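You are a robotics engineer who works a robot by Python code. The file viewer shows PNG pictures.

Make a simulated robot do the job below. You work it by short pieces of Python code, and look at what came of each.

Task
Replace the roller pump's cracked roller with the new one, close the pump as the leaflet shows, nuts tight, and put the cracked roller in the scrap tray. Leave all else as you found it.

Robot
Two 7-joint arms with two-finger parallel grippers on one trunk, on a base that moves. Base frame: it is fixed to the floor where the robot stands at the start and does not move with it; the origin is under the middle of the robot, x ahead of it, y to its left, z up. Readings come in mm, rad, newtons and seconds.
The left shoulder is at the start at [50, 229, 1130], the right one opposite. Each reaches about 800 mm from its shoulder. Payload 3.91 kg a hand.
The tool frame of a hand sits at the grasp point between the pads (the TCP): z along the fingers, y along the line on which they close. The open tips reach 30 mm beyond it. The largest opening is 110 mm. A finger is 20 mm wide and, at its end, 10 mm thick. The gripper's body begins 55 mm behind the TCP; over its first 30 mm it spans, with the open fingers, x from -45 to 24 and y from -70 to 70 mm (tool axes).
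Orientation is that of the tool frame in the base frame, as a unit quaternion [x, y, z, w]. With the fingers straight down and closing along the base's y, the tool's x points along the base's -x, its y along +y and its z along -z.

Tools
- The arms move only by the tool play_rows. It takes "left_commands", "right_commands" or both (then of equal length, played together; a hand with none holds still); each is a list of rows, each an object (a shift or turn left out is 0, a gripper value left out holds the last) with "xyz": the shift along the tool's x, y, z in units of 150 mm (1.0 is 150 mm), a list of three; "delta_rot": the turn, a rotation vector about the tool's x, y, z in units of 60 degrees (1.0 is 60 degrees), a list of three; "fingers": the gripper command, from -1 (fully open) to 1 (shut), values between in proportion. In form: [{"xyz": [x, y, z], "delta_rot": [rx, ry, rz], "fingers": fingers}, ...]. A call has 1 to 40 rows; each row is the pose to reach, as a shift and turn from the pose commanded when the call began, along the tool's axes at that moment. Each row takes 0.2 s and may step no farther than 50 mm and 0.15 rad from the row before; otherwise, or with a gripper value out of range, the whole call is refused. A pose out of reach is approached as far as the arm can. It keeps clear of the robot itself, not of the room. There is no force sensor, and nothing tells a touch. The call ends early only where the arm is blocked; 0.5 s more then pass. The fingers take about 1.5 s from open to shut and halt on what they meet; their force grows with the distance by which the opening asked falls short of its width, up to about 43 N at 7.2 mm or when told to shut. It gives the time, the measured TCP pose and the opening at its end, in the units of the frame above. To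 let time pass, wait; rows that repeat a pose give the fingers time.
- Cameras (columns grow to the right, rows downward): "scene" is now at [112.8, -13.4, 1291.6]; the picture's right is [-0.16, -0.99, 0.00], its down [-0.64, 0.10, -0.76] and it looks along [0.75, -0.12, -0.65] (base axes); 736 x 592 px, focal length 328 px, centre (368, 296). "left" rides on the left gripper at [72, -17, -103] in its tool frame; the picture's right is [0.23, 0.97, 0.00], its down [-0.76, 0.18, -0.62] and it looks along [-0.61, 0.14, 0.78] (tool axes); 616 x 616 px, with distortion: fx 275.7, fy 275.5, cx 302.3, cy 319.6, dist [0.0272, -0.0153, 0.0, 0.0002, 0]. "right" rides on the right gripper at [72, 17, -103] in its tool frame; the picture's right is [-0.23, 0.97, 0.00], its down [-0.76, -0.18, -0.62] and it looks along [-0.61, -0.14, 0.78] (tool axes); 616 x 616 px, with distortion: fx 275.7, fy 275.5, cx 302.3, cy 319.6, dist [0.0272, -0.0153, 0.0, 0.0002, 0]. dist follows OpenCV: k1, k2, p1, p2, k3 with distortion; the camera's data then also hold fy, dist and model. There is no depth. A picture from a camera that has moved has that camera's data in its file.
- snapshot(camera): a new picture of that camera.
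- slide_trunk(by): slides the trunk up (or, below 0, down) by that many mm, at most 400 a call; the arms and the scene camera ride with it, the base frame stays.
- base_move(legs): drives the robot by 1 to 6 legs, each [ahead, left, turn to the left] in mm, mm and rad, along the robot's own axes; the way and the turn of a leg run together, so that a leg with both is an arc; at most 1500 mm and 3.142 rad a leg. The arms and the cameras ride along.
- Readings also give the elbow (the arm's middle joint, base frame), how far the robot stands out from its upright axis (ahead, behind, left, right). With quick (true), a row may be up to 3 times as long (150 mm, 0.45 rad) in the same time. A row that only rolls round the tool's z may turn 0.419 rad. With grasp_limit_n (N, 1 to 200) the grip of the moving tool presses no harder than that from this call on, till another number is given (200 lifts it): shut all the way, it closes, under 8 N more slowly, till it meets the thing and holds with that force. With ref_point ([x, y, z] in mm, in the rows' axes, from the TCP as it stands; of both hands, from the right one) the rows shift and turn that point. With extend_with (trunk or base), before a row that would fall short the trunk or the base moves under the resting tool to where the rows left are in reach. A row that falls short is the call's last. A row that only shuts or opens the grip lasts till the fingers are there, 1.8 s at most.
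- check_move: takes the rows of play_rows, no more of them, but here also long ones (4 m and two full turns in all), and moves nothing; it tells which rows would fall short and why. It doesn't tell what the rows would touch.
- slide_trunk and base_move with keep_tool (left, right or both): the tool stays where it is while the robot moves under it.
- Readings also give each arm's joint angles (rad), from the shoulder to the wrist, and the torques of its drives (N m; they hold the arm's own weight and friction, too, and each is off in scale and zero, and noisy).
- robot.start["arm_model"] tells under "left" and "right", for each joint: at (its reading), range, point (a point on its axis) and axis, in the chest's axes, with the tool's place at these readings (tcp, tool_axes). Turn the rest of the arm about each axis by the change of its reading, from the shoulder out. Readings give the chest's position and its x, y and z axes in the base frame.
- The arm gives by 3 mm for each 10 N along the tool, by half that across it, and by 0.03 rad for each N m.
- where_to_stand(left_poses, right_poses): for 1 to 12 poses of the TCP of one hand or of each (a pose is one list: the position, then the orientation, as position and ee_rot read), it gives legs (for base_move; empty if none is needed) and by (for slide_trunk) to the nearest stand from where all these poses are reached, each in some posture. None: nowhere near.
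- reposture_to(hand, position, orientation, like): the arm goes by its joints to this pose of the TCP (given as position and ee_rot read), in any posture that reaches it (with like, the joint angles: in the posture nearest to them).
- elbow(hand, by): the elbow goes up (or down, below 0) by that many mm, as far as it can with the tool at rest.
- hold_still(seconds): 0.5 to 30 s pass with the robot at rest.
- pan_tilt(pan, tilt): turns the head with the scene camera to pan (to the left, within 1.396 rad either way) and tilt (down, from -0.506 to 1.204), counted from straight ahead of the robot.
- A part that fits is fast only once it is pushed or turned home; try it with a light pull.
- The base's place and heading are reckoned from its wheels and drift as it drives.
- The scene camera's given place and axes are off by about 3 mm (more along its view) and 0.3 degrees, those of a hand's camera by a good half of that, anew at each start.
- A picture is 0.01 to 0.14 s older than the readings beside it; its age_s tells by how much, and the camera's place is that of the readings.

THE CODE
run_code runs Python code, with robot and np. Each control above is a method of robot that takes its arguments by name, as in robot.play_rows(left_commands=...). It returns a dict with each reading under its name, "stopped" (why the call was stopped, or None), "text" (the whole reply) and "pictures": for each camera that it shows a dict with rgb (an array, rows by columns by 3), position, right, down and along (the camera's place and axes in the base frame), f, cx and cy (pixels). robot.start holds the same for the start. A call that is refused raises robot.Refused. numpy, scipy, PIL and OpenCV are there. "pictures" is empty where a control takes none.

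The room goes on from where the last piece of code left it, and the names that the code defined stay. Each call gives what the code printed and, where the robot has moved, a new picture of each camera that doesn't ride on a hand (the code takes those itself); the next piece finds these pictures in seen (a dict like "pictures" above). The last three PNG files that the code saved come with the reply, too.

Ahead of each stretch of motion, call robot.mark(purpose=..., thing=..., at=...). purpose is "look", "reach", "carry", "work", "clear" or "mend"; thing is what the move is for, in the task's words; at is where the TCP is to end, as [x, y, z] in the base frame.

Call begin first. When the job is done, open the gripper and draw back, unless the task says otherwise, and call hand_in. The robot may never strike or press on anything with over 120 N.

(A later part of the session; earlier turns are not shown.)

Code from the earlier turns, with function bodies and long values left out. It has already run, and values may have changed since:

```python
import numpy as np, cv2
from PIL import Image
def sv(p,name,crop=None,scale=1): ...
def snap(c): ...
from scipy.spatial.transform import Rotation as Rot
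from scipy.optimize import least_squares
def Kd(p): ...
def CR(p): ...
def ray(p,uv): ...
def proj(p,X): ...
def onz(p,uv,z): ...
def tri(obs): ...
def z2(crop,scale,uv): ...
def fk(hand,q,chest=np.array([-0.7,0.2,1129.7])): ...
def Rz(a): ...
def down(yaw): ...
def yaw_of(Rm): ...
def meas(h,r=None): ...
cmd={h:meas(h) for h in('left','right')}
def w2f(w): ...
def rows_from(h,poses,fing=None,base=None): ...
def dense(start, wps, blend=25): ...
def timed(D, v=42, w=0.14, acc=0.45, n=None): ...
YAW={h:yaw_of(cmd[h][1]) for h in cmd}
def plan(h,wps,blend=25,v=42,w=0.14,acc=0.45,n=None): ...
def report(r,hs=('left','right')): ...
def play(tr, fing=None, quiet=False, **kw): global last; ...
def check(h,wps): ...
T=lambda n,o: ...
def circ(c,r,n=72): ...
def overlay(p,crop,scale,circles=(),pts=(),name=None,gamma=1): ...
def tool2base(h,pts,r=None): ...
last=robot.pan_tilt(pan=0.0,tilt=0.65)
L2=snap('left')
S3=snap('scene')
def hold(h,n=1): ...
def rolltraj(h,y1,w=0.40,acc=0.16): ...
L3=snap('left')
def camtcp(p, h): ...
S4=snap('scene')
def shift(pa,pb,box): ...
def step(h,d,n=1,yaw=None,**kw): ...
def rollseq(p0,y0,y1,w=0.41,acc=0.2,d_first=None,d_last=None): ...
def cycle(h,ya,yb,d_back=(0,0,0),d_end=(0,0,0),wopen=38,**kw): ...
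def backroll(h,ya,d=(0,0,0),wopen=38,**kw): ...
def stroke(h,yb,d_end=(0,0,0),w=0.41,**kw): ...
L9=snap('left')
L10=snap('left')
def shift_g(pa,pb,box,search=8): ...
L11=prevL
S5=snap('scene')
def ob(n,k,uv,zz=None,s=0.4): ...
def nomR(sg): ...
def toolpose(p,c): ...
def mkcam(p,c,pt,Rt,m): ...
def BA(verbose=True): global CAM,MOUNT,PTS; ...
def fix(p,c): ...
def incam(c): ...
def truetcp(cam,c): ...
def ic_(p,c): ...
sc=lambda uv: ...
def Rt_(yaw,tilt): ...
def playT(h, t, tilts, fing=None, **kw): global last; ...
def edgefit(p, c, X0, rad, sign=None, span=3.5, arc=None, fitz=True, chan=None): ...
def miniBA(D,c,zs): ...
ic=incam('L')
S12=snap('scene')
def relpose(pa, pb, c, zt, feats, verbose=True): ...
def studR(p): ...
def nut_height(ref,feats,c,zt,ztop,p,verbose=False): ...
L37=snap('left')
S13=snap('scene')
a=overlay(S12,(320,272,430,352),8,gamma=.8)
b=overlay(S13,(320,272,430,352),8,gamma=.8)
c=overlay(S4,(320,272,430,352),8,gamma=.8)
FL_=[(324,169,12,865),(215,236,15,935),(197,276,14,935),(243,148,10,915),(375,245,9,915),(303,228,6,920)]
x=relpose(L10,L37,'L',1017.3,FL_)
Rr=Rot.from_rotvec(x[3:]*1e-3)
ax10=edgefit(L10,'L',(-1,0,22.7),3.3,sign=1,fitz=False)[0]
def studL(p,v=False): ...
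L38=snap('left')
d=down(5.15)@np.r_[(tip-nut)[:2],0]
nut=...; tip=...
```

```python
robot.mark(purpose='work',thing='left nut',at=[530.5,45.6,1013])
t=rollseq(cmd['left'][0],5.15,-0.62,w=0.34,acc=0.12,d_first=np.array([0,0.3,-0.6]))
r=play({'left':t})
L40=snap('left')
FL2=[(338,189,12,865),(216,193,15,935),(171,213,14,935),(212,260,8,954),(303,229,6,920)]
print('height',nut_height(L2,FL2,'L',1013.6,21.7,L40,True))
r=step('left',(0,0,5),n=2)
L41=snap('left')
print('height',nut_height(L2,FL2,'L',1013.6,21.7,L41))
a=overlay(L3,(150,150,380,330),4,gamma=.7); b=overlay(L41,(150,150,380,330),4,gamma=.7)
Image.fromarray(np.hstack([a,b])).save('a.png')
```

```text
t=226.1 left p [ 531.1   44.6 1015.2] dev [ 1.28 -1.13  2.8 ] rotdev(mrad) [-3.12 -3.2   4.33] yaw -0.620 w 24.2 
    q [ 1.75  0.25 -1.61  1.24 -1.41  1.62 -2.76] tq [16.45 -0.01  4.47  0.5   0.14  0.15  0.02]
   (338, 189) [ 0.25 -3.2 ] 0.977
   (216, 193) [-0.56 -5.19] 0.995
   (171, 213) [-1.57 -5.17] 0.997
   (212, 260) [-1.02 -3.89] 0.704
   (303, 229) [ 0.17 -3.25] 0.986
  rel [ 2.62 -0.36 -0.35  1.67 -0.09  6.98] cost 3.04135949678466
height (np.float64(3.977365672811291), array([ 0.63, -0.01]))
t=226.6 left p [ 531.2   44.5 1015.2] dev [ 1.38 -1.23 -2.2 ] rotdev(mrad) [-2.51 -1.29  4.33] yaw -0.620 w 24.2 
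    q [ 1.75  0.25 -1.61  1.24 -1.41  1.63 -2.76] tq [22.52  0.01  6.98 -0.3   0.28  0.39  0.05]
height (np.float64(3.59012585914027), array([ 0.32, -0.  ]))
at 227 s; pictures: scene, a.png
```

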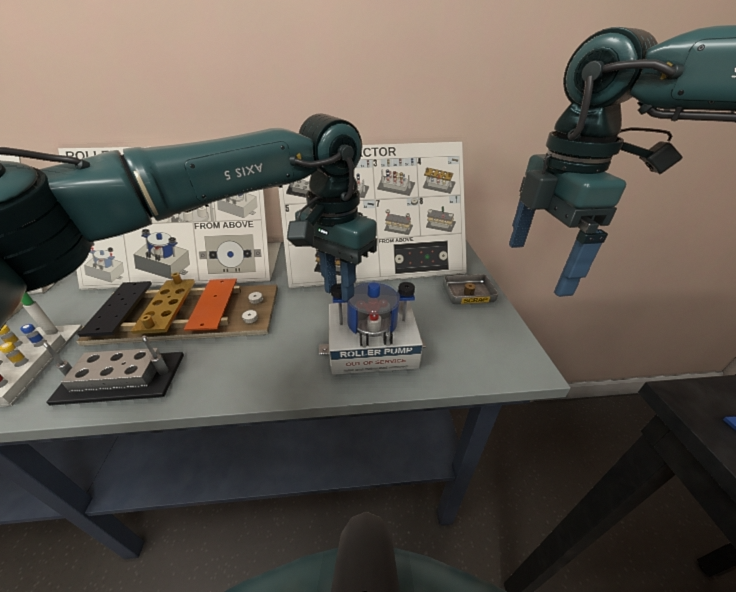

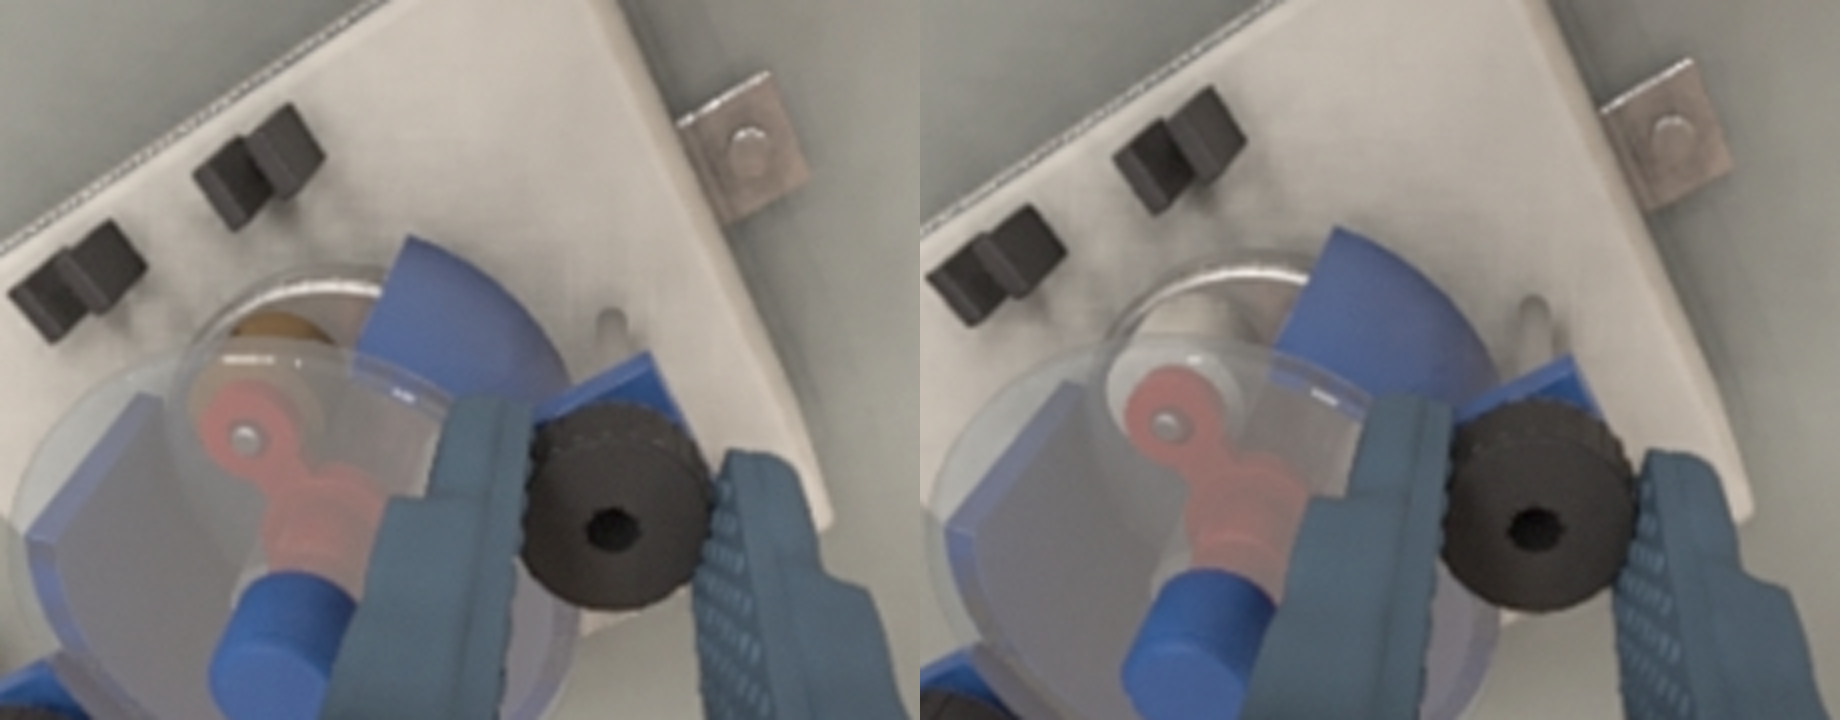

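```python
def ear_off(p):
    x=relpose(L2,p,'L',1013.6,FL2,False); Rr=Rot.from_rotvec(x[3:]*1e-3); out=[]
    for n,(u,v,hf,z) in {'ear tip':(312,241,6,974),'wall bottom':(254,213,7,921)}.items():
        s,cc=shift_g(L2,p,(u-hf,v-hf,u+hf+1,v+hf+1)); X=onz(ic,(u,v),1013.6-z); Y=Rr.apply(X)+x[:3]
        out.append((n,s-(proj(ic,Y)-[u,v]),cc))
    return out
print(ear_off(L41), ear_off(L9))
for k in range(2):
    tgt=np.array([530.0,46.0,1014.6-0.5*k])
    r=backroll('left',5.15,tgt-cmd['left'][0],quiet=False)
    r=stroke('left',-0.62,(0,0,-0.6),w=0.38)
    Ln=snap('left'); hgt=nut_height(L2,FL2,'L',1013.6,21.7,Ln); print('stroke',k+2,'height',hgt,ear_off(Ln))
    if r['left_joint torques'][6]<-0.2: break
a=overlay(L3,(150,150,380,330),4,gamma=.7); b=overlay(Ln,(150,150,380,330),4,gamma=.7)
Image.fromarray(np.hstack([a,b])).save('a.png')
```

```text
[('ear tip', array([-0.53,  5.  ]), 0.993), ('wall bottom', array([1.12, 1.38]), 0.994)] [('ear tip', array([-0.23, -0.01]), 0.996), ('wall bottom', array([-0.16, -0.05]), 0.998)]
t=230.9 left p [ 531.7   45.5 1013.1] dev [ 1.7 -0.5 -1.5] rotdev(mrad) [ 4.45 -0.46  4.33] yaw 5.150 w 38.1 
    q [ 2.04  0.16 -2.1   1.24 -0.98  1.35  2.89] tq [18.15  0.86  4.64 -3.65 -0.05  0.05  0.04]
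t=236.0 left p [ 529.7   45.5 1013. ] dev [-0.3 -0.5 -1. ] rotdev(mrad) [2.51 1.29 2.42] yaw -0.620 w 23.6 
    q [ 1.75  0.25 -1.61  1.24 -1.41  1.63 -2.77] tq [22.9   0.88  7.09 -1.34 -0.14 -0.01  0.09]
stroke 2 height (np.float64(1.9605725105431238), array([-0.04,  0.  ])) [('ear tip', array([0.03, 3.35]), 0.996), ('wall bottom', array([0.91, 1.32]), 0.997)]
t=241.0 left p [ 531.1   47.2 1013.7] dev [ 1.1  1.2 -0.4] rotdev(mrad) [-1.23  5.52 -0.12] yaw 5.150 w 37.9 
    q [ 2.02  0.17 -2.08  1.24 -0.99  1.36  2.89] tq [18.29  1.03  4.57 -3.26 -0.12 -0.07  0.07]
t=245.6 left p [ 529.9   46.2 1013.2] dev [-0.1  0.2 -0.3] rotdev(mrad) [3.12 3.2  4.33] yaw -0.620 w 23.8 
    q [ 1.74  0.25 -1.61  1.24 -1.42  1.63 -2.76] tq [19.86  0.49  5.78 -0.7  -0.2  -0.02  0.03]
stroke 3 height (np.float64(0.9860417041355993), array([ 0.02, -0.  ])) [('ear tip', array([0.15, 2.54]), 0.998), ('wall bottom', array([0.88, 1.16]), 0.996)]
at 246 s; pictures: scene, a.png
```

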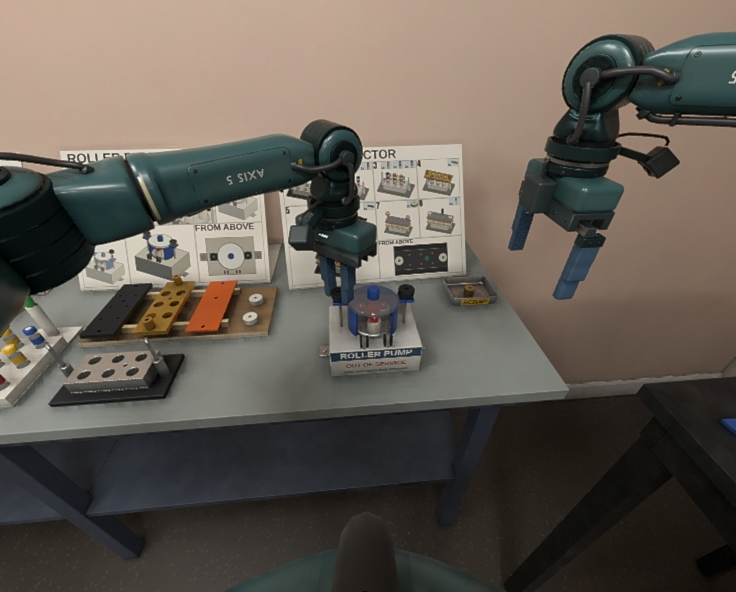

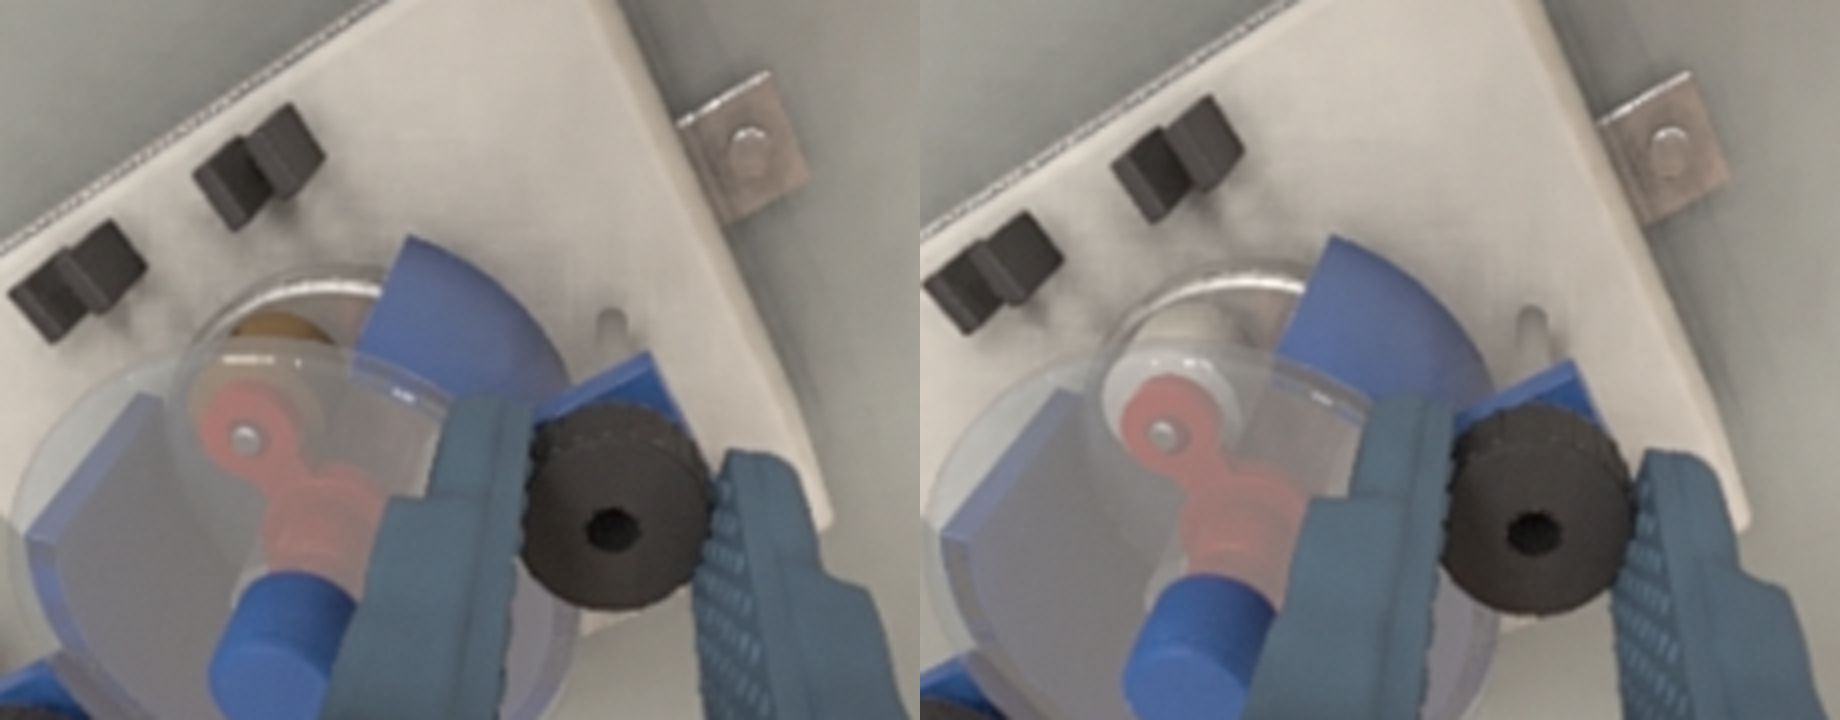

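```python
r=backroll('left',5.15,np.array([530.0,46.0,1013.6])-cmd['left'][0],quiet=True)
r=stroke('left',1.0,(0,0,-0.4),w=0.36)
if r['left_joint torques'][6]>-0.3:
    r=play({'left':rollseq(cmd['left'][0],YAW['left'],-0.62,w=0.2,acc=0.1)})
    Ln=snap('left'); print(nut_height(L2,FL2,'L',1013.6,21.7,Ln),ear_off(Ln))
    a=overlay(L3,(150,150,380,330),4,gamma=.7); b=overlay(Ln,(150,150,380,330),4,gamma=.7)
    Image.fromarray(np.hstack([a,b])).save('a.png')
```

```text
t=253.6 left p [ 530.3   44.5 1012.5] dev [ 0.3 -1.5 -0.7] rotdev(mrad) [-6.23 -1.12  1.57] yaw 1.000 w 24.6 
    q [ 1.77  0.25 -1.67  1.25 -1.37  1.59 -1.15] tq [19.46  1.32  5.62 -1.69 -0.31  0.36  0.  ]
t=256.0 left p [ 529.9   45.2 1012.4] dev [-0.1 -0.8 -0.8] rotdev(mrad) [-2.51 -1.29  4.33] yaw -0.620 w 24.5 
    q [ 1.72  0.26 -1.6   1.25 -1.44  1.62 -2.75] tq [18.89  0.99  5.92 -0.46 -0.18 -0.07 -0.03]
(np.float64(0.7291148362339783), array([ 0.27, -0.  ])) [('ear tip', array([0.14, 2.21]), 0.998), ('wall bottom', array([0.66, 1.21]), 0.997)]
at 256 s; pictures: scene, a.png
```

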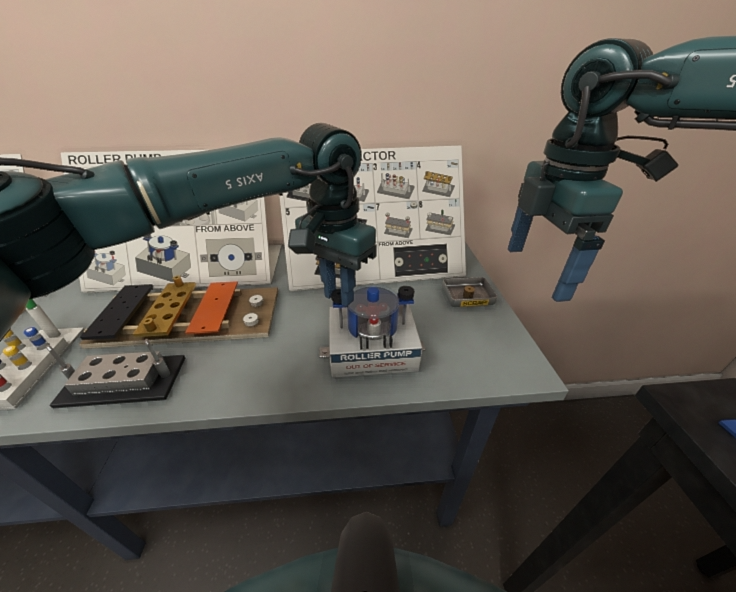

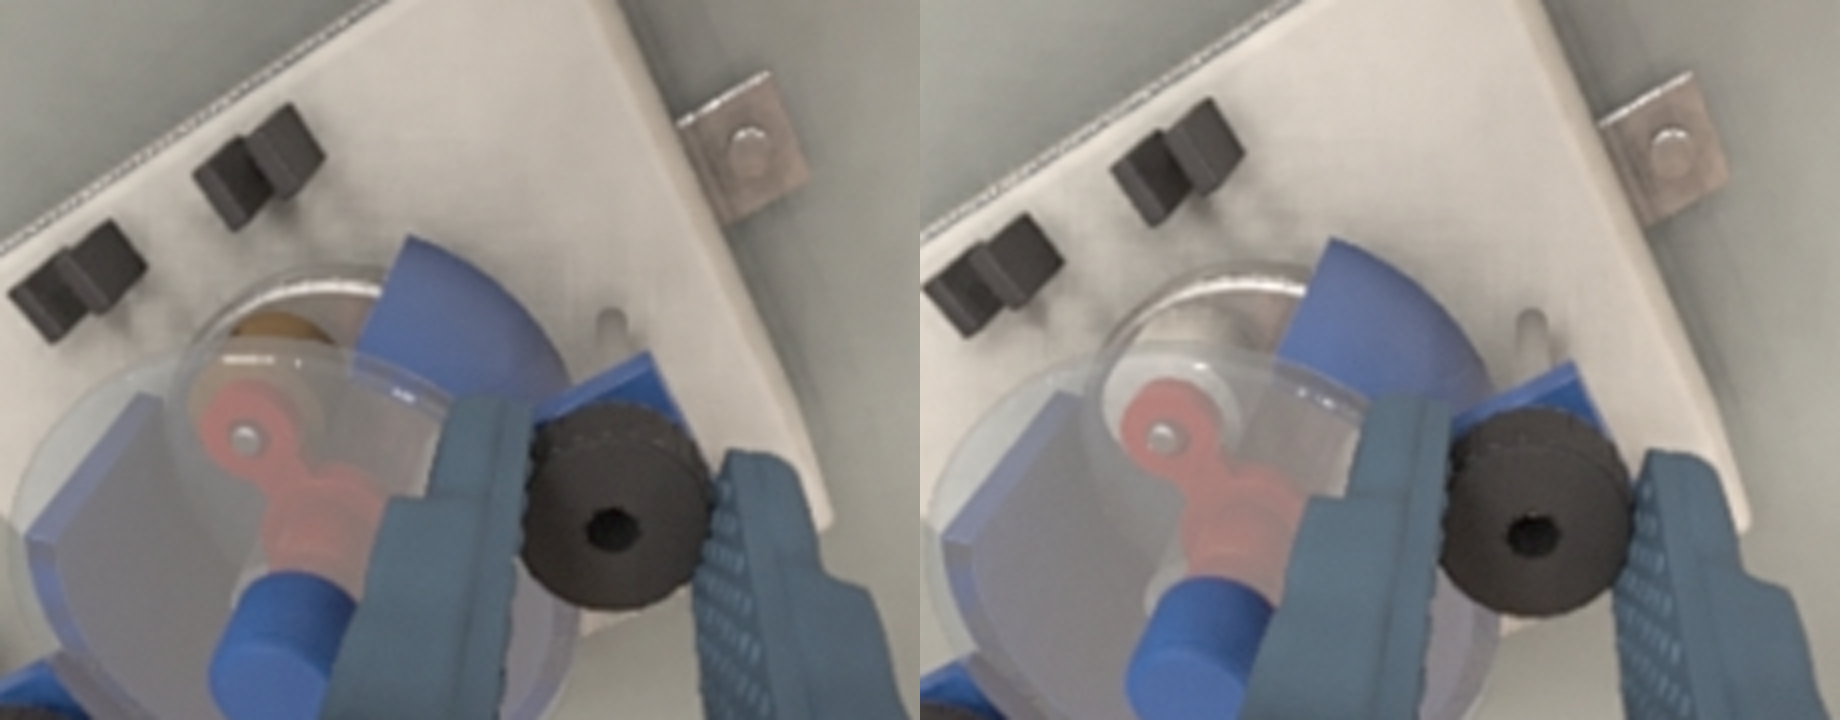

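```python
r=backroll('left',5.15,np.array([530.0,46.0,1013.2])-cmd['left'][0],quiet=True)
r=stroke('left',2.9,(0,0,-0.3),w=0.3)
ims=[]
while r['left_joint torques'][6]>-0.5 and YAW['left']>-0.5:
    d=0.9 if r['left_joint torques'][6]>-0.22 else 0.5
    r=play({'left':rollseq(cmd['left'][0],YAW['left'],max(-0.62,YAW['left']-d),w=0.22,acc=0.15)})
    Ln=snap('left'); ims.append(overlay(Ln,(272,245,334,308),5,gamma=.5))
Image.fromarray(np.hstack(ims)).save('a.png')
if abs(YAW['left']+0.62)<.01: print(nut_height(L2,FL2,'L',1013.6,21.7,Ln),ear_off(Ln))
```

```text
t=263.4 left p [ 530.5   46.4 1012.7] dev [ 0.5  0.4 -0.2] rotdev(mrad) [ 1.74 -2.23  7.02] yaw 2.900 w 24.2 
    q [ 1.84  0.24 -1.78  1.25 -1.28  1.52  0.74] tq [18.81  0.26  5.83 -1.98 -0.17 -0.11 -0.12]
t=264.8 left p [ 530.2   46.2 1013.9] dev [0.2 0.2 1. ] rotdev(mrad) [-2.16 -3.37 24.39] yaw 2.000 w 23.9 
    q [ 1.8   0.25 -1.71  1.25 -1.34  1.56 -0.13] tq [18.46 -0.06  5.99 -0.58  0.09  0.02 -0.46]
t=266.1 left p [ 531.2   45.8 1012.7] dev [ 1.2 -0.2 -0.2] rotdev(mrad) [-4.39 -4.09  9.95] yaw 1.500 w 23.6 
    q [ 1.77  0.25 -1.68  1.25 -1.36  1.58 -0.64] tq [19.11  0.15  5.72 -0.34 -0.05 -0.1  -0.14]
t=267.6 left p [ 531.3   46.  1012.7] dev [ 1.3  0.  -0.2] rotdev(mrad) [-5.    2.64 15.67] yaw 0.600 w 24.5 
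    q [ 1.75  0.25 -1.64  1.25 -1.39  1.6  -1.53] tq [18.77 -0.18  5.81 -0.71 -0.06  0.05 -0.31]
t=268.8 left p [ 531.4   45.9 1012.7] dev [ 1.4 -0.1 -0.2] rotdev(mrad) [ 2.2 -3.9 18.1] yaw 0.100 w 24.0 
    q [ 1.74  0.25 -1.62  1.25 -1.42  1.62 -2.02] tq [18.85  0.52  5.66  0.53  0.16  0.35 -0.39]
t=269.8 left p [ 530.8   46.1 1012.7] dev [ 0.8  0.1 -0.2] rotdev(mrad) [-0.4  -1.96 13.45] yaw -0.400 w 23.9 
    q [ 1.72  0.25 -1.59  1.25 -1.44  1.63 -2.53] tq [18.53  0.53  5.91 -0.39 -0.05 -0.02 -0.19]
t=270.8 left p [ 531.2   46.  1012.7] dev [ 1.2  0.  -0.2] rotdev(mrad) [-4.42 -0.68 14.47] yaw -0.620 w 24.6 
    q [ 1.72  0.25 -1.58  1.25 -1.44  1.64 -2.75] tq [18.96  0.02  5.87 -0.36 -0.16  0.04 -0.33]
(np.float64(0.7132654471083985), array([-0.02,  0.  ])) [('ear tip', array([0.36, 2.16]), 0.998), ('wall bottom', array([0.6 , 1.22]), 0.993)]
at 271 s; pictures: scene, a.png
```

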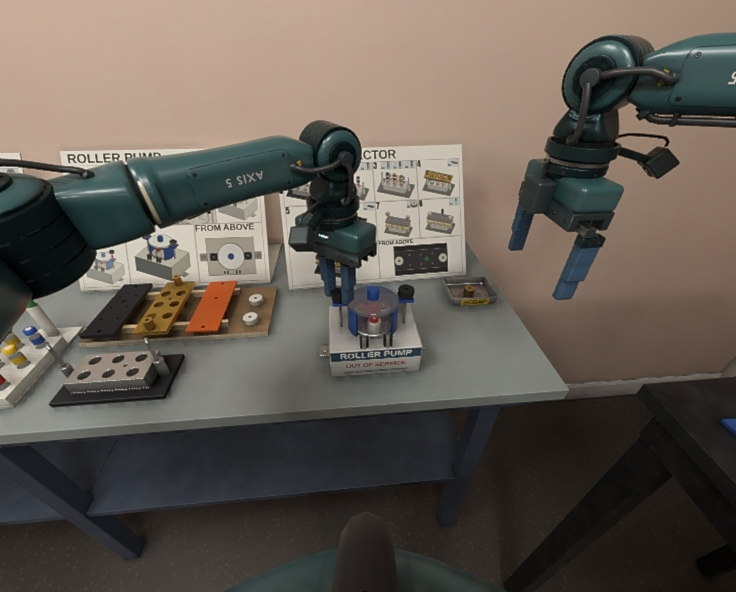

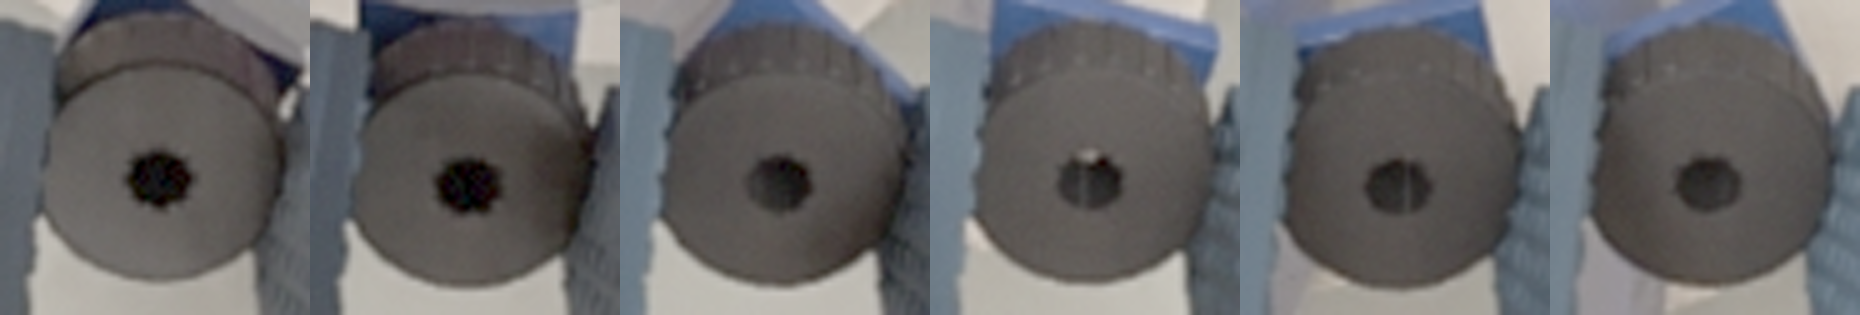

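```python
L42=snap('left'); S14=snap('scene')
a=overlay(L3,(120,170,360,350),5,gamma=.7); b=overlay(L42,(120,170,360,350),5,gamma=.7)
Image.fromarray(np.vstack([a,b])).save('a.png')
s,cc=shift_g(S5,S14,(325,335,428,378)); print('scene shift',s,cc)
W=np.array([[1,0,s[0]],[0,1,s[1]]],np.float32)
S14w=dict(S14); S14w['rgb']=cv2.warpAffine(S14['rgb'],W,(736,592),flags=cv2.INTER_CUBIC|cv2.WARP_INVERSE_MAP)
for n,b_ in {'wall L':(344,318,360,338),'wall R':(387,318,401,335),'knob':(364,280,383,302),'nut R':(396,278,418,296),'ear R':(399,296,418,304),'foot L':(336,316,347,330),'roller pin':(369,310,380,321)}.items(): print(n,shift_g(S5,S14w,b_,3))
Image.fromarray(np.hstack([overlay(S5,(320,272,430,352),8,gamma=.8),overlay(S14w,(320,272,430,352),8,gamma=.8)])).save('b.png')
print(last['chest position'],last['trunk travel left (down, up)'],last['robot x, y, heading'])
```

```text
scene shift [-0.06  2.32] 0.961
wall L (array([-0.41, -0.15], dtype=float32), 0.985)
wall R (array([-0.08, -0.52], dtype=float32), 0.981)
knob (array([-0.34, -0.53], dtype=float32), 0.938)
nut R (array([-0.2 ,  0.63], dtype=float32), 0.991)
ear R (array([-0.37,  0.22], dtype=float32), 0.99)
foot L (array([0.23, 1.09], dtype=float32), 0.94)
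roller pin (array([-0.69, -0.88], dtype=float32), 0.769)
[-0.6, -0.6, 1135.0] [-355.0, 148.0] [-2.3, -2.0, -0.001]
at 271 s; pictures: a.png, b.png
```

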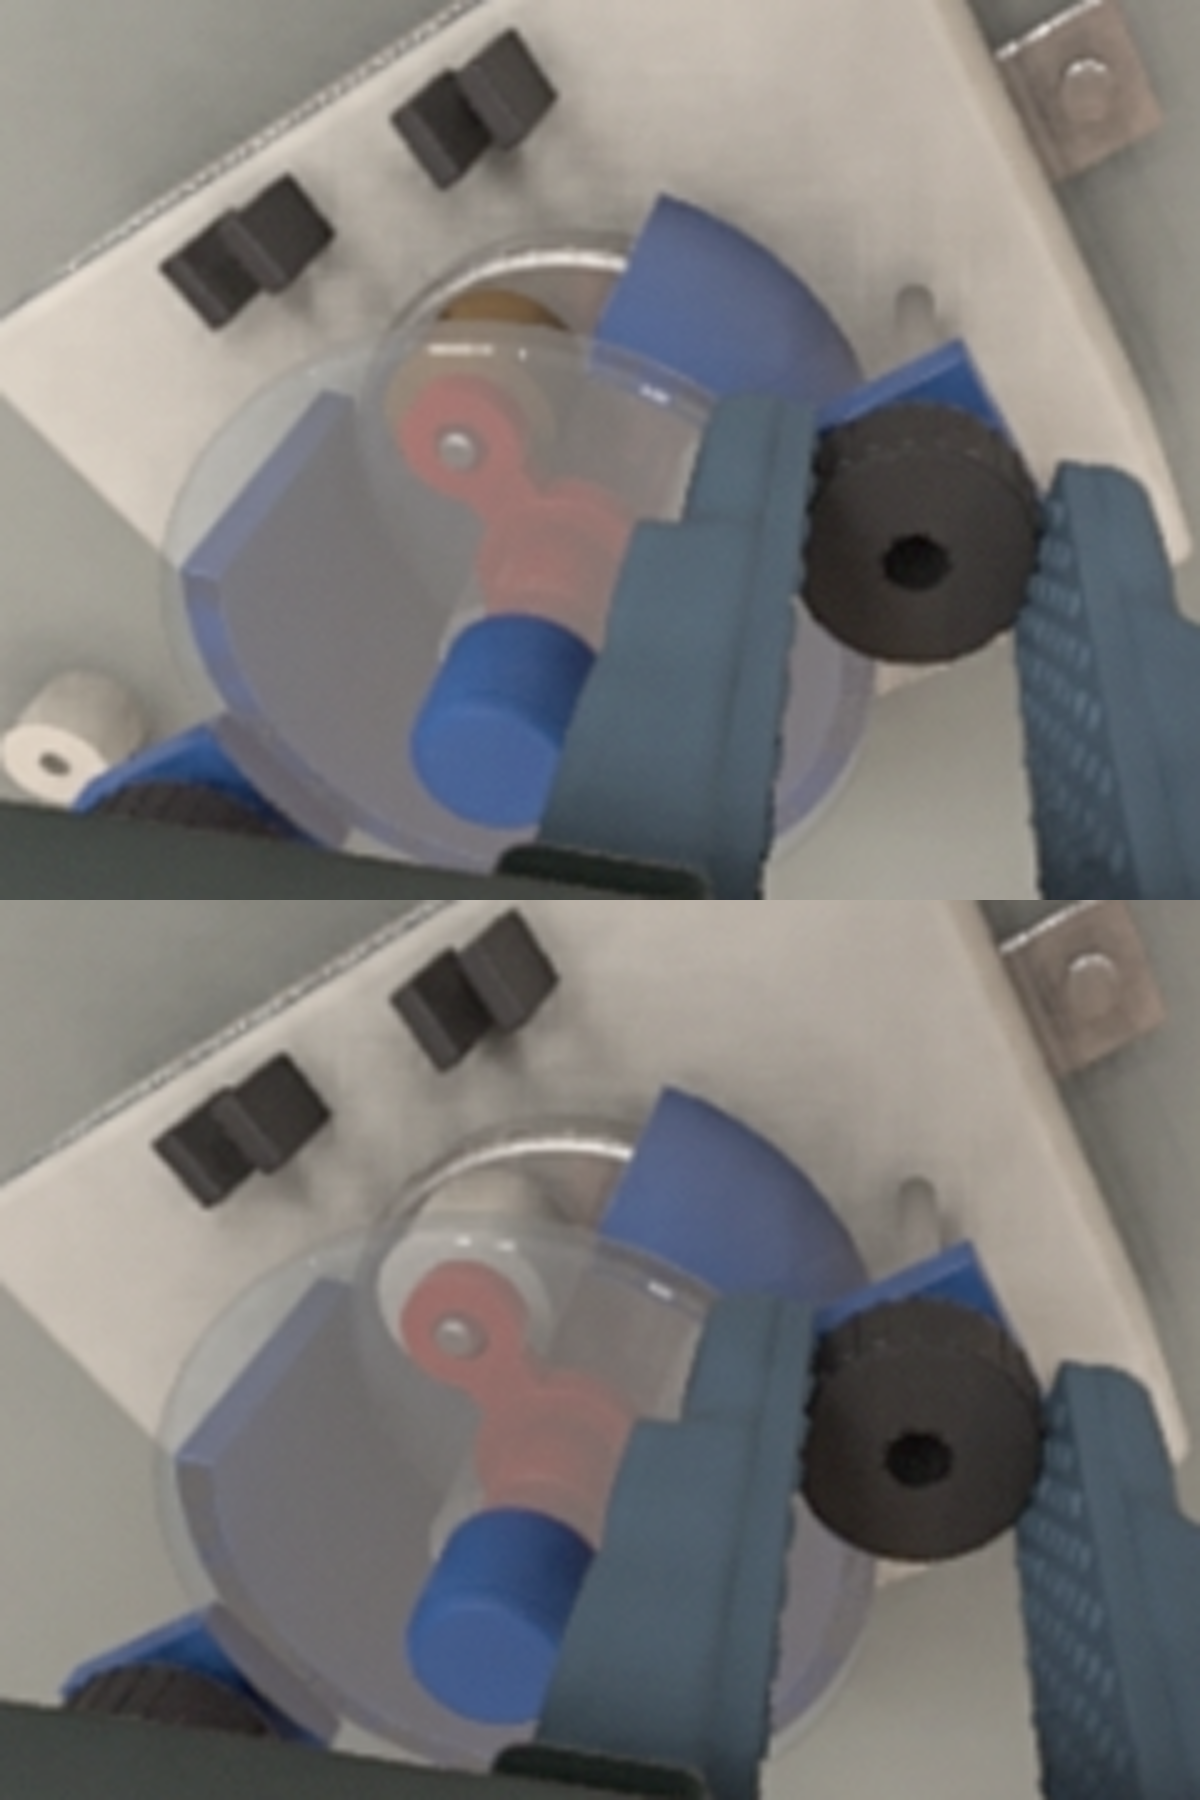

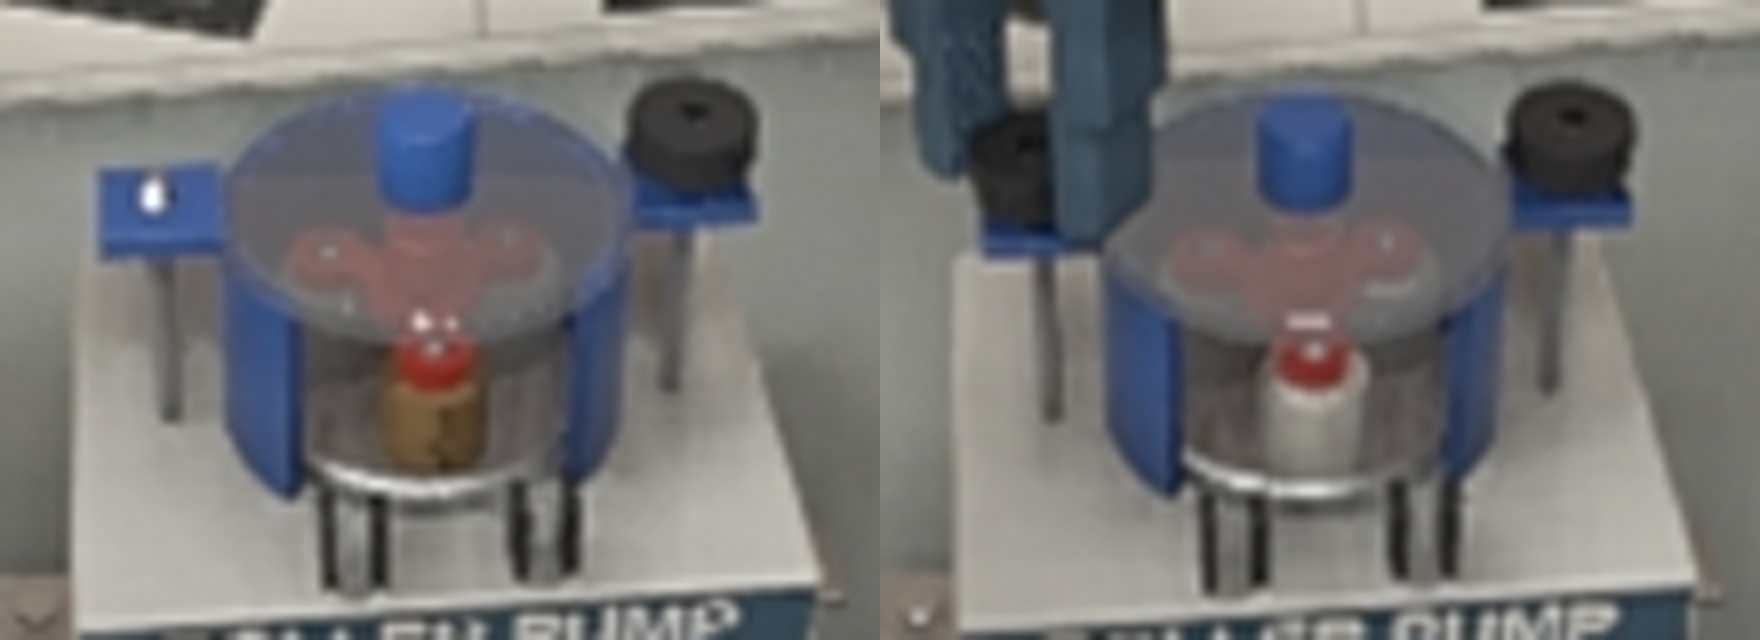

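```python
def track(pa,pb,feats,zt,cam):
    X=[];U=[]
    for u,v,hf,z in feats:
        s,cc=shift_g(pa,pb,(u-hf,v-hf,u+hf+1,v+hf+1),search=9); print('  ',(u,v),s,cc)
        if cc>0.85: X.append(onz(cam,(u,v),zt-z)); U.append(np.array([u,v])+s)
    return np.array(X),np.array(U)
def fit6(X,U,cam,c0,prior=30.):
    f=lambda x: np.r_[((proj(cam,Rot.from_rotvec(x[3:]*1e-3).apply(X-c0)+c0+x[:3])-U)/.15).ravel(),x[3:]/prior]
    s=least_squares(f,np.zeros(6),loss='soft_l1'); C=np.linalg.inv(s.jac.T@s.jac)
    return s.x,np.sqrt(np.diag(C)),s.cost
sv(L3,'a.png',scale=1.6)
Xp,Up=track(L3,L42,[(337,188,12,865),(214,193,15,935),(170,221,14,935),(211,260,5,954),(303,229,6,920),(258,120,12,915),(112,238,9,918),(560,100,14,888)],1013.6,ic)
Xc,Uc=track(L3,L42,[(312,241,6,974),(253,212,7,921),(240,241,6,976),(160,284,7,976),(187,251,6,921),(208,318,9,992),(222,298,9,980),(163,316,6,975)],1013.6,ic)
c0=down(-.62).T@(np.array([535.9,-8.5,976])-[530.9,45.6,1013.6])
xp,sp,cp_=fit6(Xp,Up,ic,c0); xc,sc_,cc_=fit6(Xc,Uc,ic,c0)
print(xp,sp,cp_); print(xc,sc_,cc_)
print('cover vs pump: shift',down(-.62)@(xc-xp)[:3],'turn mrad',down(-.62)@(xc-xp)[3:])
```

```text
(337, 188) [ 1.21 -1.16] 0.97
   (214, 193) [ 0.09 -3.83] 0.993
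   (170, 221) [-1.29 -4.27] 0.994
   (211, 260) [-0.71 -2.51] 0.987
   (303, 229) [ 0.25 -1.36] 0.986
   (258, 120) [-5.98  1.24] 0.97
   (112, 238) [-2.72 -5.08] 0.999
   (560, 100) [8.82 6.95] 0.948
   (312, 241) [1.52 0.37] 0.998
   (253, 212) [ 0.85 -1.52] 0.992
   (240, 241) [-0.1  -1.12] 0.908
   (160, 284) [-1.02 -2.66] 0.996
   (187, 251) [-0.36 -2.75] 0.991
   (208, 318) [-0.77 -1.27] 0.989
   (222, 298) [-0.59 -1.1 ] 0.995
   (163, 316) [-1.75 -1.94] 0.991
[ 0.41 -1.54 -0.31 -9.04 30.76 29.85] [0.21 0.14 0.28 1.86 2.64 0.82] 130.2307405237466
[ 1.24 -0.33 -0.62 -3.76  6.59 19.12] [0.11 0.07 0.2  2.06 1.76 1.56] 9.764230396448493
cover vs pump: shift [0.03 1.46 0.31] turn mrad [-18.34 -16.61  10.73]
at 271 s; pictures: a.png
```

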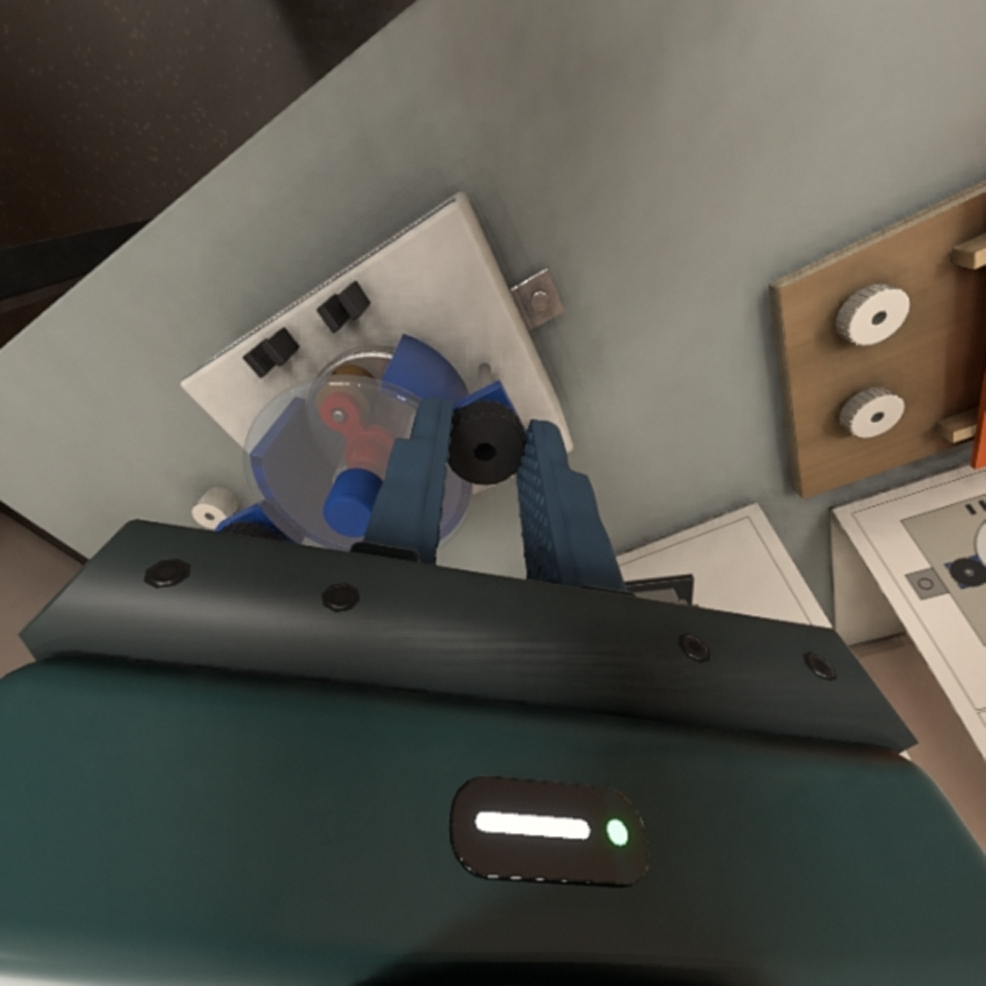

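```python
Xp,Up=track(L3,L42,[(337,188,12,865),(214,193,15,935),(170,221,14,935),(211,260,5,954),(303,229,6,920),(287,124,10,915),(116,239,9,918),(548,198,12,888),(548,260,12,888),(487,181,10,868),(503,307,9,868)],1013.6,ic)
xp,sp,cp_=fit6(Xp,Up,ic,c0)
print(xp,sp,cp_); print(xc,sc_,cc_)
dT=down(-.62)@(xc-xp)[:3]; dR=down(-.62)@(xc-xp)[3:]
print('cover vs pump: shift',dT,'turn mrad',dR)
for n,v in (('left ear',[-5,54,0]),('right ear',[5,-54,0])): print(n,dT+np.cross(dR*1e-3,v))
a0=edgefit(L3,'L',(-1,0,21.7),3.3,sign=1,fitz=False)[0]; o=Rot.from_rotvec(xp[3:]*1e-3).apply(a0-c0)+c0+xp[:3]
h=edgefit(L42,'L',(0,0,20.5),3.3,sign=1,fitz=False)[0]; uv=proj(ic,h)
s=least_squares(lambda t: proj(ic,o-[0,0,t[0]])-uv,[0.]); print('left nut height vs start',s.x,s.fun)
```

```text
(337, 188) [ 1.21 -1.16] 0.97
   (214, 193) [ 0.09 -3.83] 0.993
   (170, 221) [-1.29 -4.27] 0.994
   (211, 260) [-0.71 -2.51] 0.987
   (303, 229) [ 0.25 -1.36] 0.986
   (287, 124) [ 2.17 -2.99] 0.993
   (116, 239) [-2.7  -4.98] 0.998
   (548, 198) [0.08 3.6 ] 0.996
   (548, 260) [-1.58  3.43] 0.989
   (487, 181) [1.09 2.38] 0.99
   (503, 307) [-2.53  2.51] 0.989
[ 1.82 -0.79 -0.71 -0.43  6.09 20.02] [0.12 0.09 0.15 0.68 1.65 0.39] 6.392937838497003
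[ 1.24 -0.33 -0.62 -3.76  6.59 19.12] [0.11 0.07 0.2  2.06 1.76 1.56] 9.764230396448493
cover vs pump: shift [ 0.74  0.04 -0.09] turn mrad [ 3.01 -1.54  0.9 ]
left ear [0.69 0.03 0.07]
right ear [ 0.78  0.04 -0.24]
left nut height vs start [-0.06] [-0.39  0.  ]
at 271 s; pictures: none, as the robot has not moved
```

```python
robot.mark(purpose='clear',thing='left nut',at=[500,235,1110])
r=play({'left':hold('left')},{'left':{0:w2f(44)}},quiet=True)
L43=snap('left')
tl=plan('left',[((530,46,1070),-0.62),((500,235,1110),-0.3)],blend=22,v=[28,42])
tr=plan('right',[((540.5,-62.7,1075),-4.3),((540.5,-62.7,1012.5),-4.3)],blend=25,v=[42,20])
tr=np.vstack([hold('right',4),tr])
N=max(len(tl),len(tr)); gaps=[round(tl[min(i,len(tl)-1),1]-tr[min(i,len(tr)-1),1]) for i in range(N)]; print(gaps)
assert min(gaps)>220
robot.mark(purpose='reach',thing='right nut',at=[540.5,-62.7,1012.5])
r=play({'left':tl,'right':tr},{'left':{3:-1.0},'right':{2:w2f(42)}})
R33=snap('right')
print(edgefit(R33,'R',(0,0,21.3),3.3,sign=1,fitz=False))
overlay(ic_(R33,'R'),(240,200,360,320),7,[((0,0,21.3),13)],gamma=.6,name='a.png');
```

```text
[276, 276, 285, 318, 346, 355, 353, 339, 314, 300, 298, 298, 298]
t=274.5 left p [ 499.1  235.3 1109.7] dev [-0.9  0.3 -0.3] rotdev(mrad) [-2.28 -1.68  0.93] yaw -0.300 w 110.3 
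    q [ 1.9   0.74 -1.53  1.48 -1.35  1.85 -2.67] tq [16.46 -0.56  5.7  -1.23 -0.07 -0.02  0.07]
t=274.5 right p [ 540.1  -62.8 1012.9] dev [-0.4 -0.1  0.4] rotdev(mrad) [ 1.1   1.67 -2.06] yaw -4.300 w 41.7 
    q [ 1.98  0.21 -2.03  1.23 -1.06  1.39  2.03] tq [11.63  2.61  3.83 -2.48 -0.11 -0.08 -0.01]
(array([ 0.8 , -1.07, 21.3 ]), np.float64(3.24979596873249))
at 274 s; pictures: scene, a.png
```

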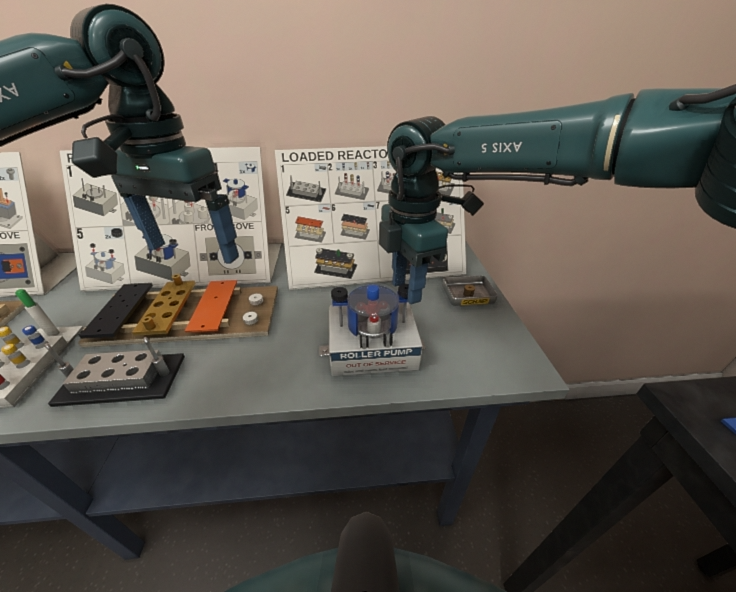

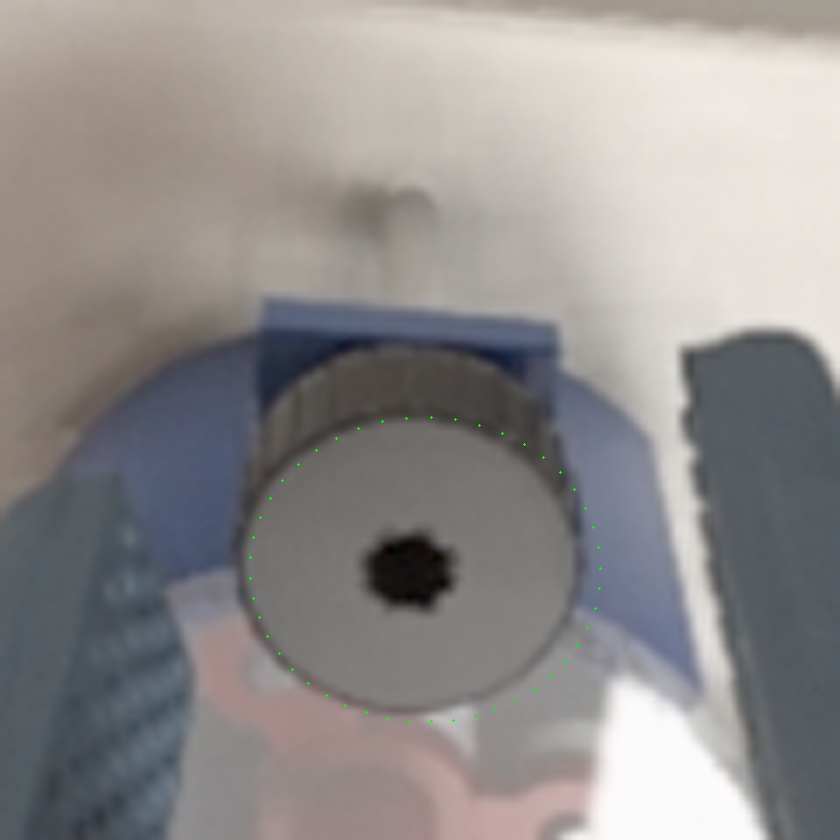

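```python
robot.mark(purpose='work',thing='right nut',at=[540.5,-62.7,1012.5])
r=play({'right':hold('right')},{'right':{0:1.0}})
ims=[overlay(snap('right'),(270,245,332,308),7,gamma=.5)]
for k in range(3):
    r=play({'right':rollseq(cmd['right'][0],YAW['right'],YAW['right']-0.18,w=0.1,acc=0.15)})
    Rn=snap('right'); ims.append(overlay(Rn,(270,245,332,308),7,gamma=.5))
    if r['right_joint torques'][6]>0.5: break
Image.fromarray(np.hstack(ims)).save('a.png')
```

```text
t=275.2 right p [ 540.8  -61.9 1013.1] dev [0.3 0.8 0.6] rotdev(mrad) [ 2.77  0.58 -0.96] yaw -4.300 w 24.2 
    q [ 1.98  0.21 -2.03  1.22 -1.06  1.39  2.03] tq [11.43  1.92  4.07 -2.41  0.14  0.65 -0.02]
t=276.2 right p [ 540.8  -62.1 1013.1] dev [0.3 0.6 0.6] rotdev(mrad) [ 4.71 -3.72 18.6 ] yaw -4.480 w 24.7 
    q [ 1.99  0.21 -2.05  1.23 -1.05  1.37  2.19] tq [11.61  3.08  3.45 -2.23  0.21  0.78  0.57]
at 276 s; pictures: scene, a.png
```

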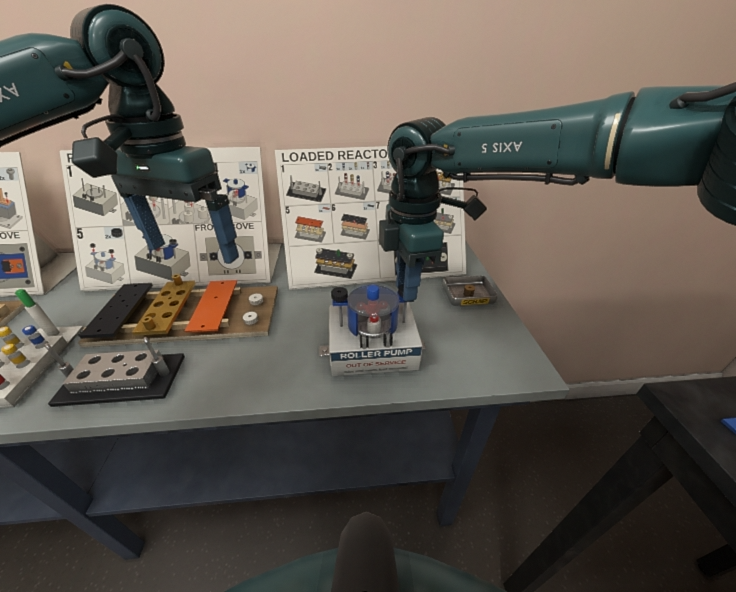

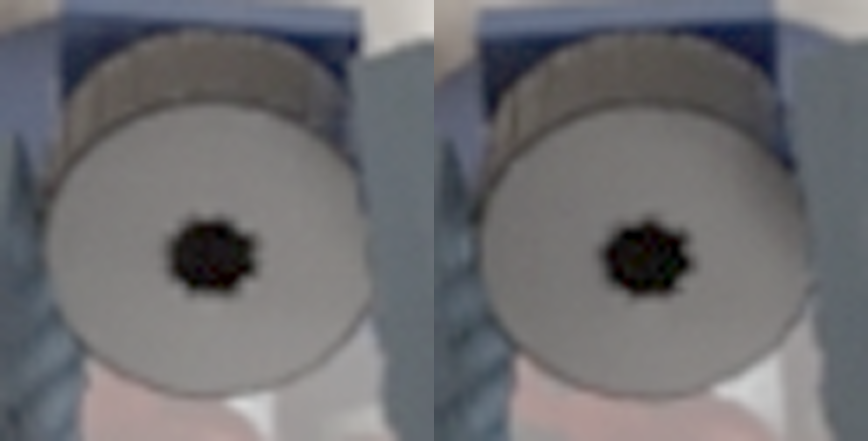

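```python
robot.mark(purpose='clear',thing='right nut',at=[450,-270,1110])
r=play({'right':hold('right')},{'right':{0:w2f(44)}},quiet=True)
tr=plan('right',[((540.5,-62.7,1070),-4.48),((450,-270,1110),-4.48)],blend=22,v=[28,42])
r=play({'right':tr},{'right':{3:-1.0}})
SF=snap('scene')
overlay(SF,(300,255,510,385),7,gamma=.85,name='a.png')
Image.fromarray(np.vstack([overlay(S3,(0,230,300,420),4,gamma=.9),overlay(SF,(0,230,300,420),4,gamma=.9)])).save('b.png')
```

```text
t=279.4 right p [ 449.8 -267.4 1109.5] dev [-0.2  2.6 -0.5] rotdev(mrad) [2.81 0.33 1.42] yaw -4.480 w 109.9 
    q [ 2.34  0.85 -2.1   1.69 -1.08  1.61  2.05] tq [ 8.49 -4.03  4.85 -2.51 -0.14  0.03 -0.03]
at 279 s; pictures: scene, a.png, b.png
```

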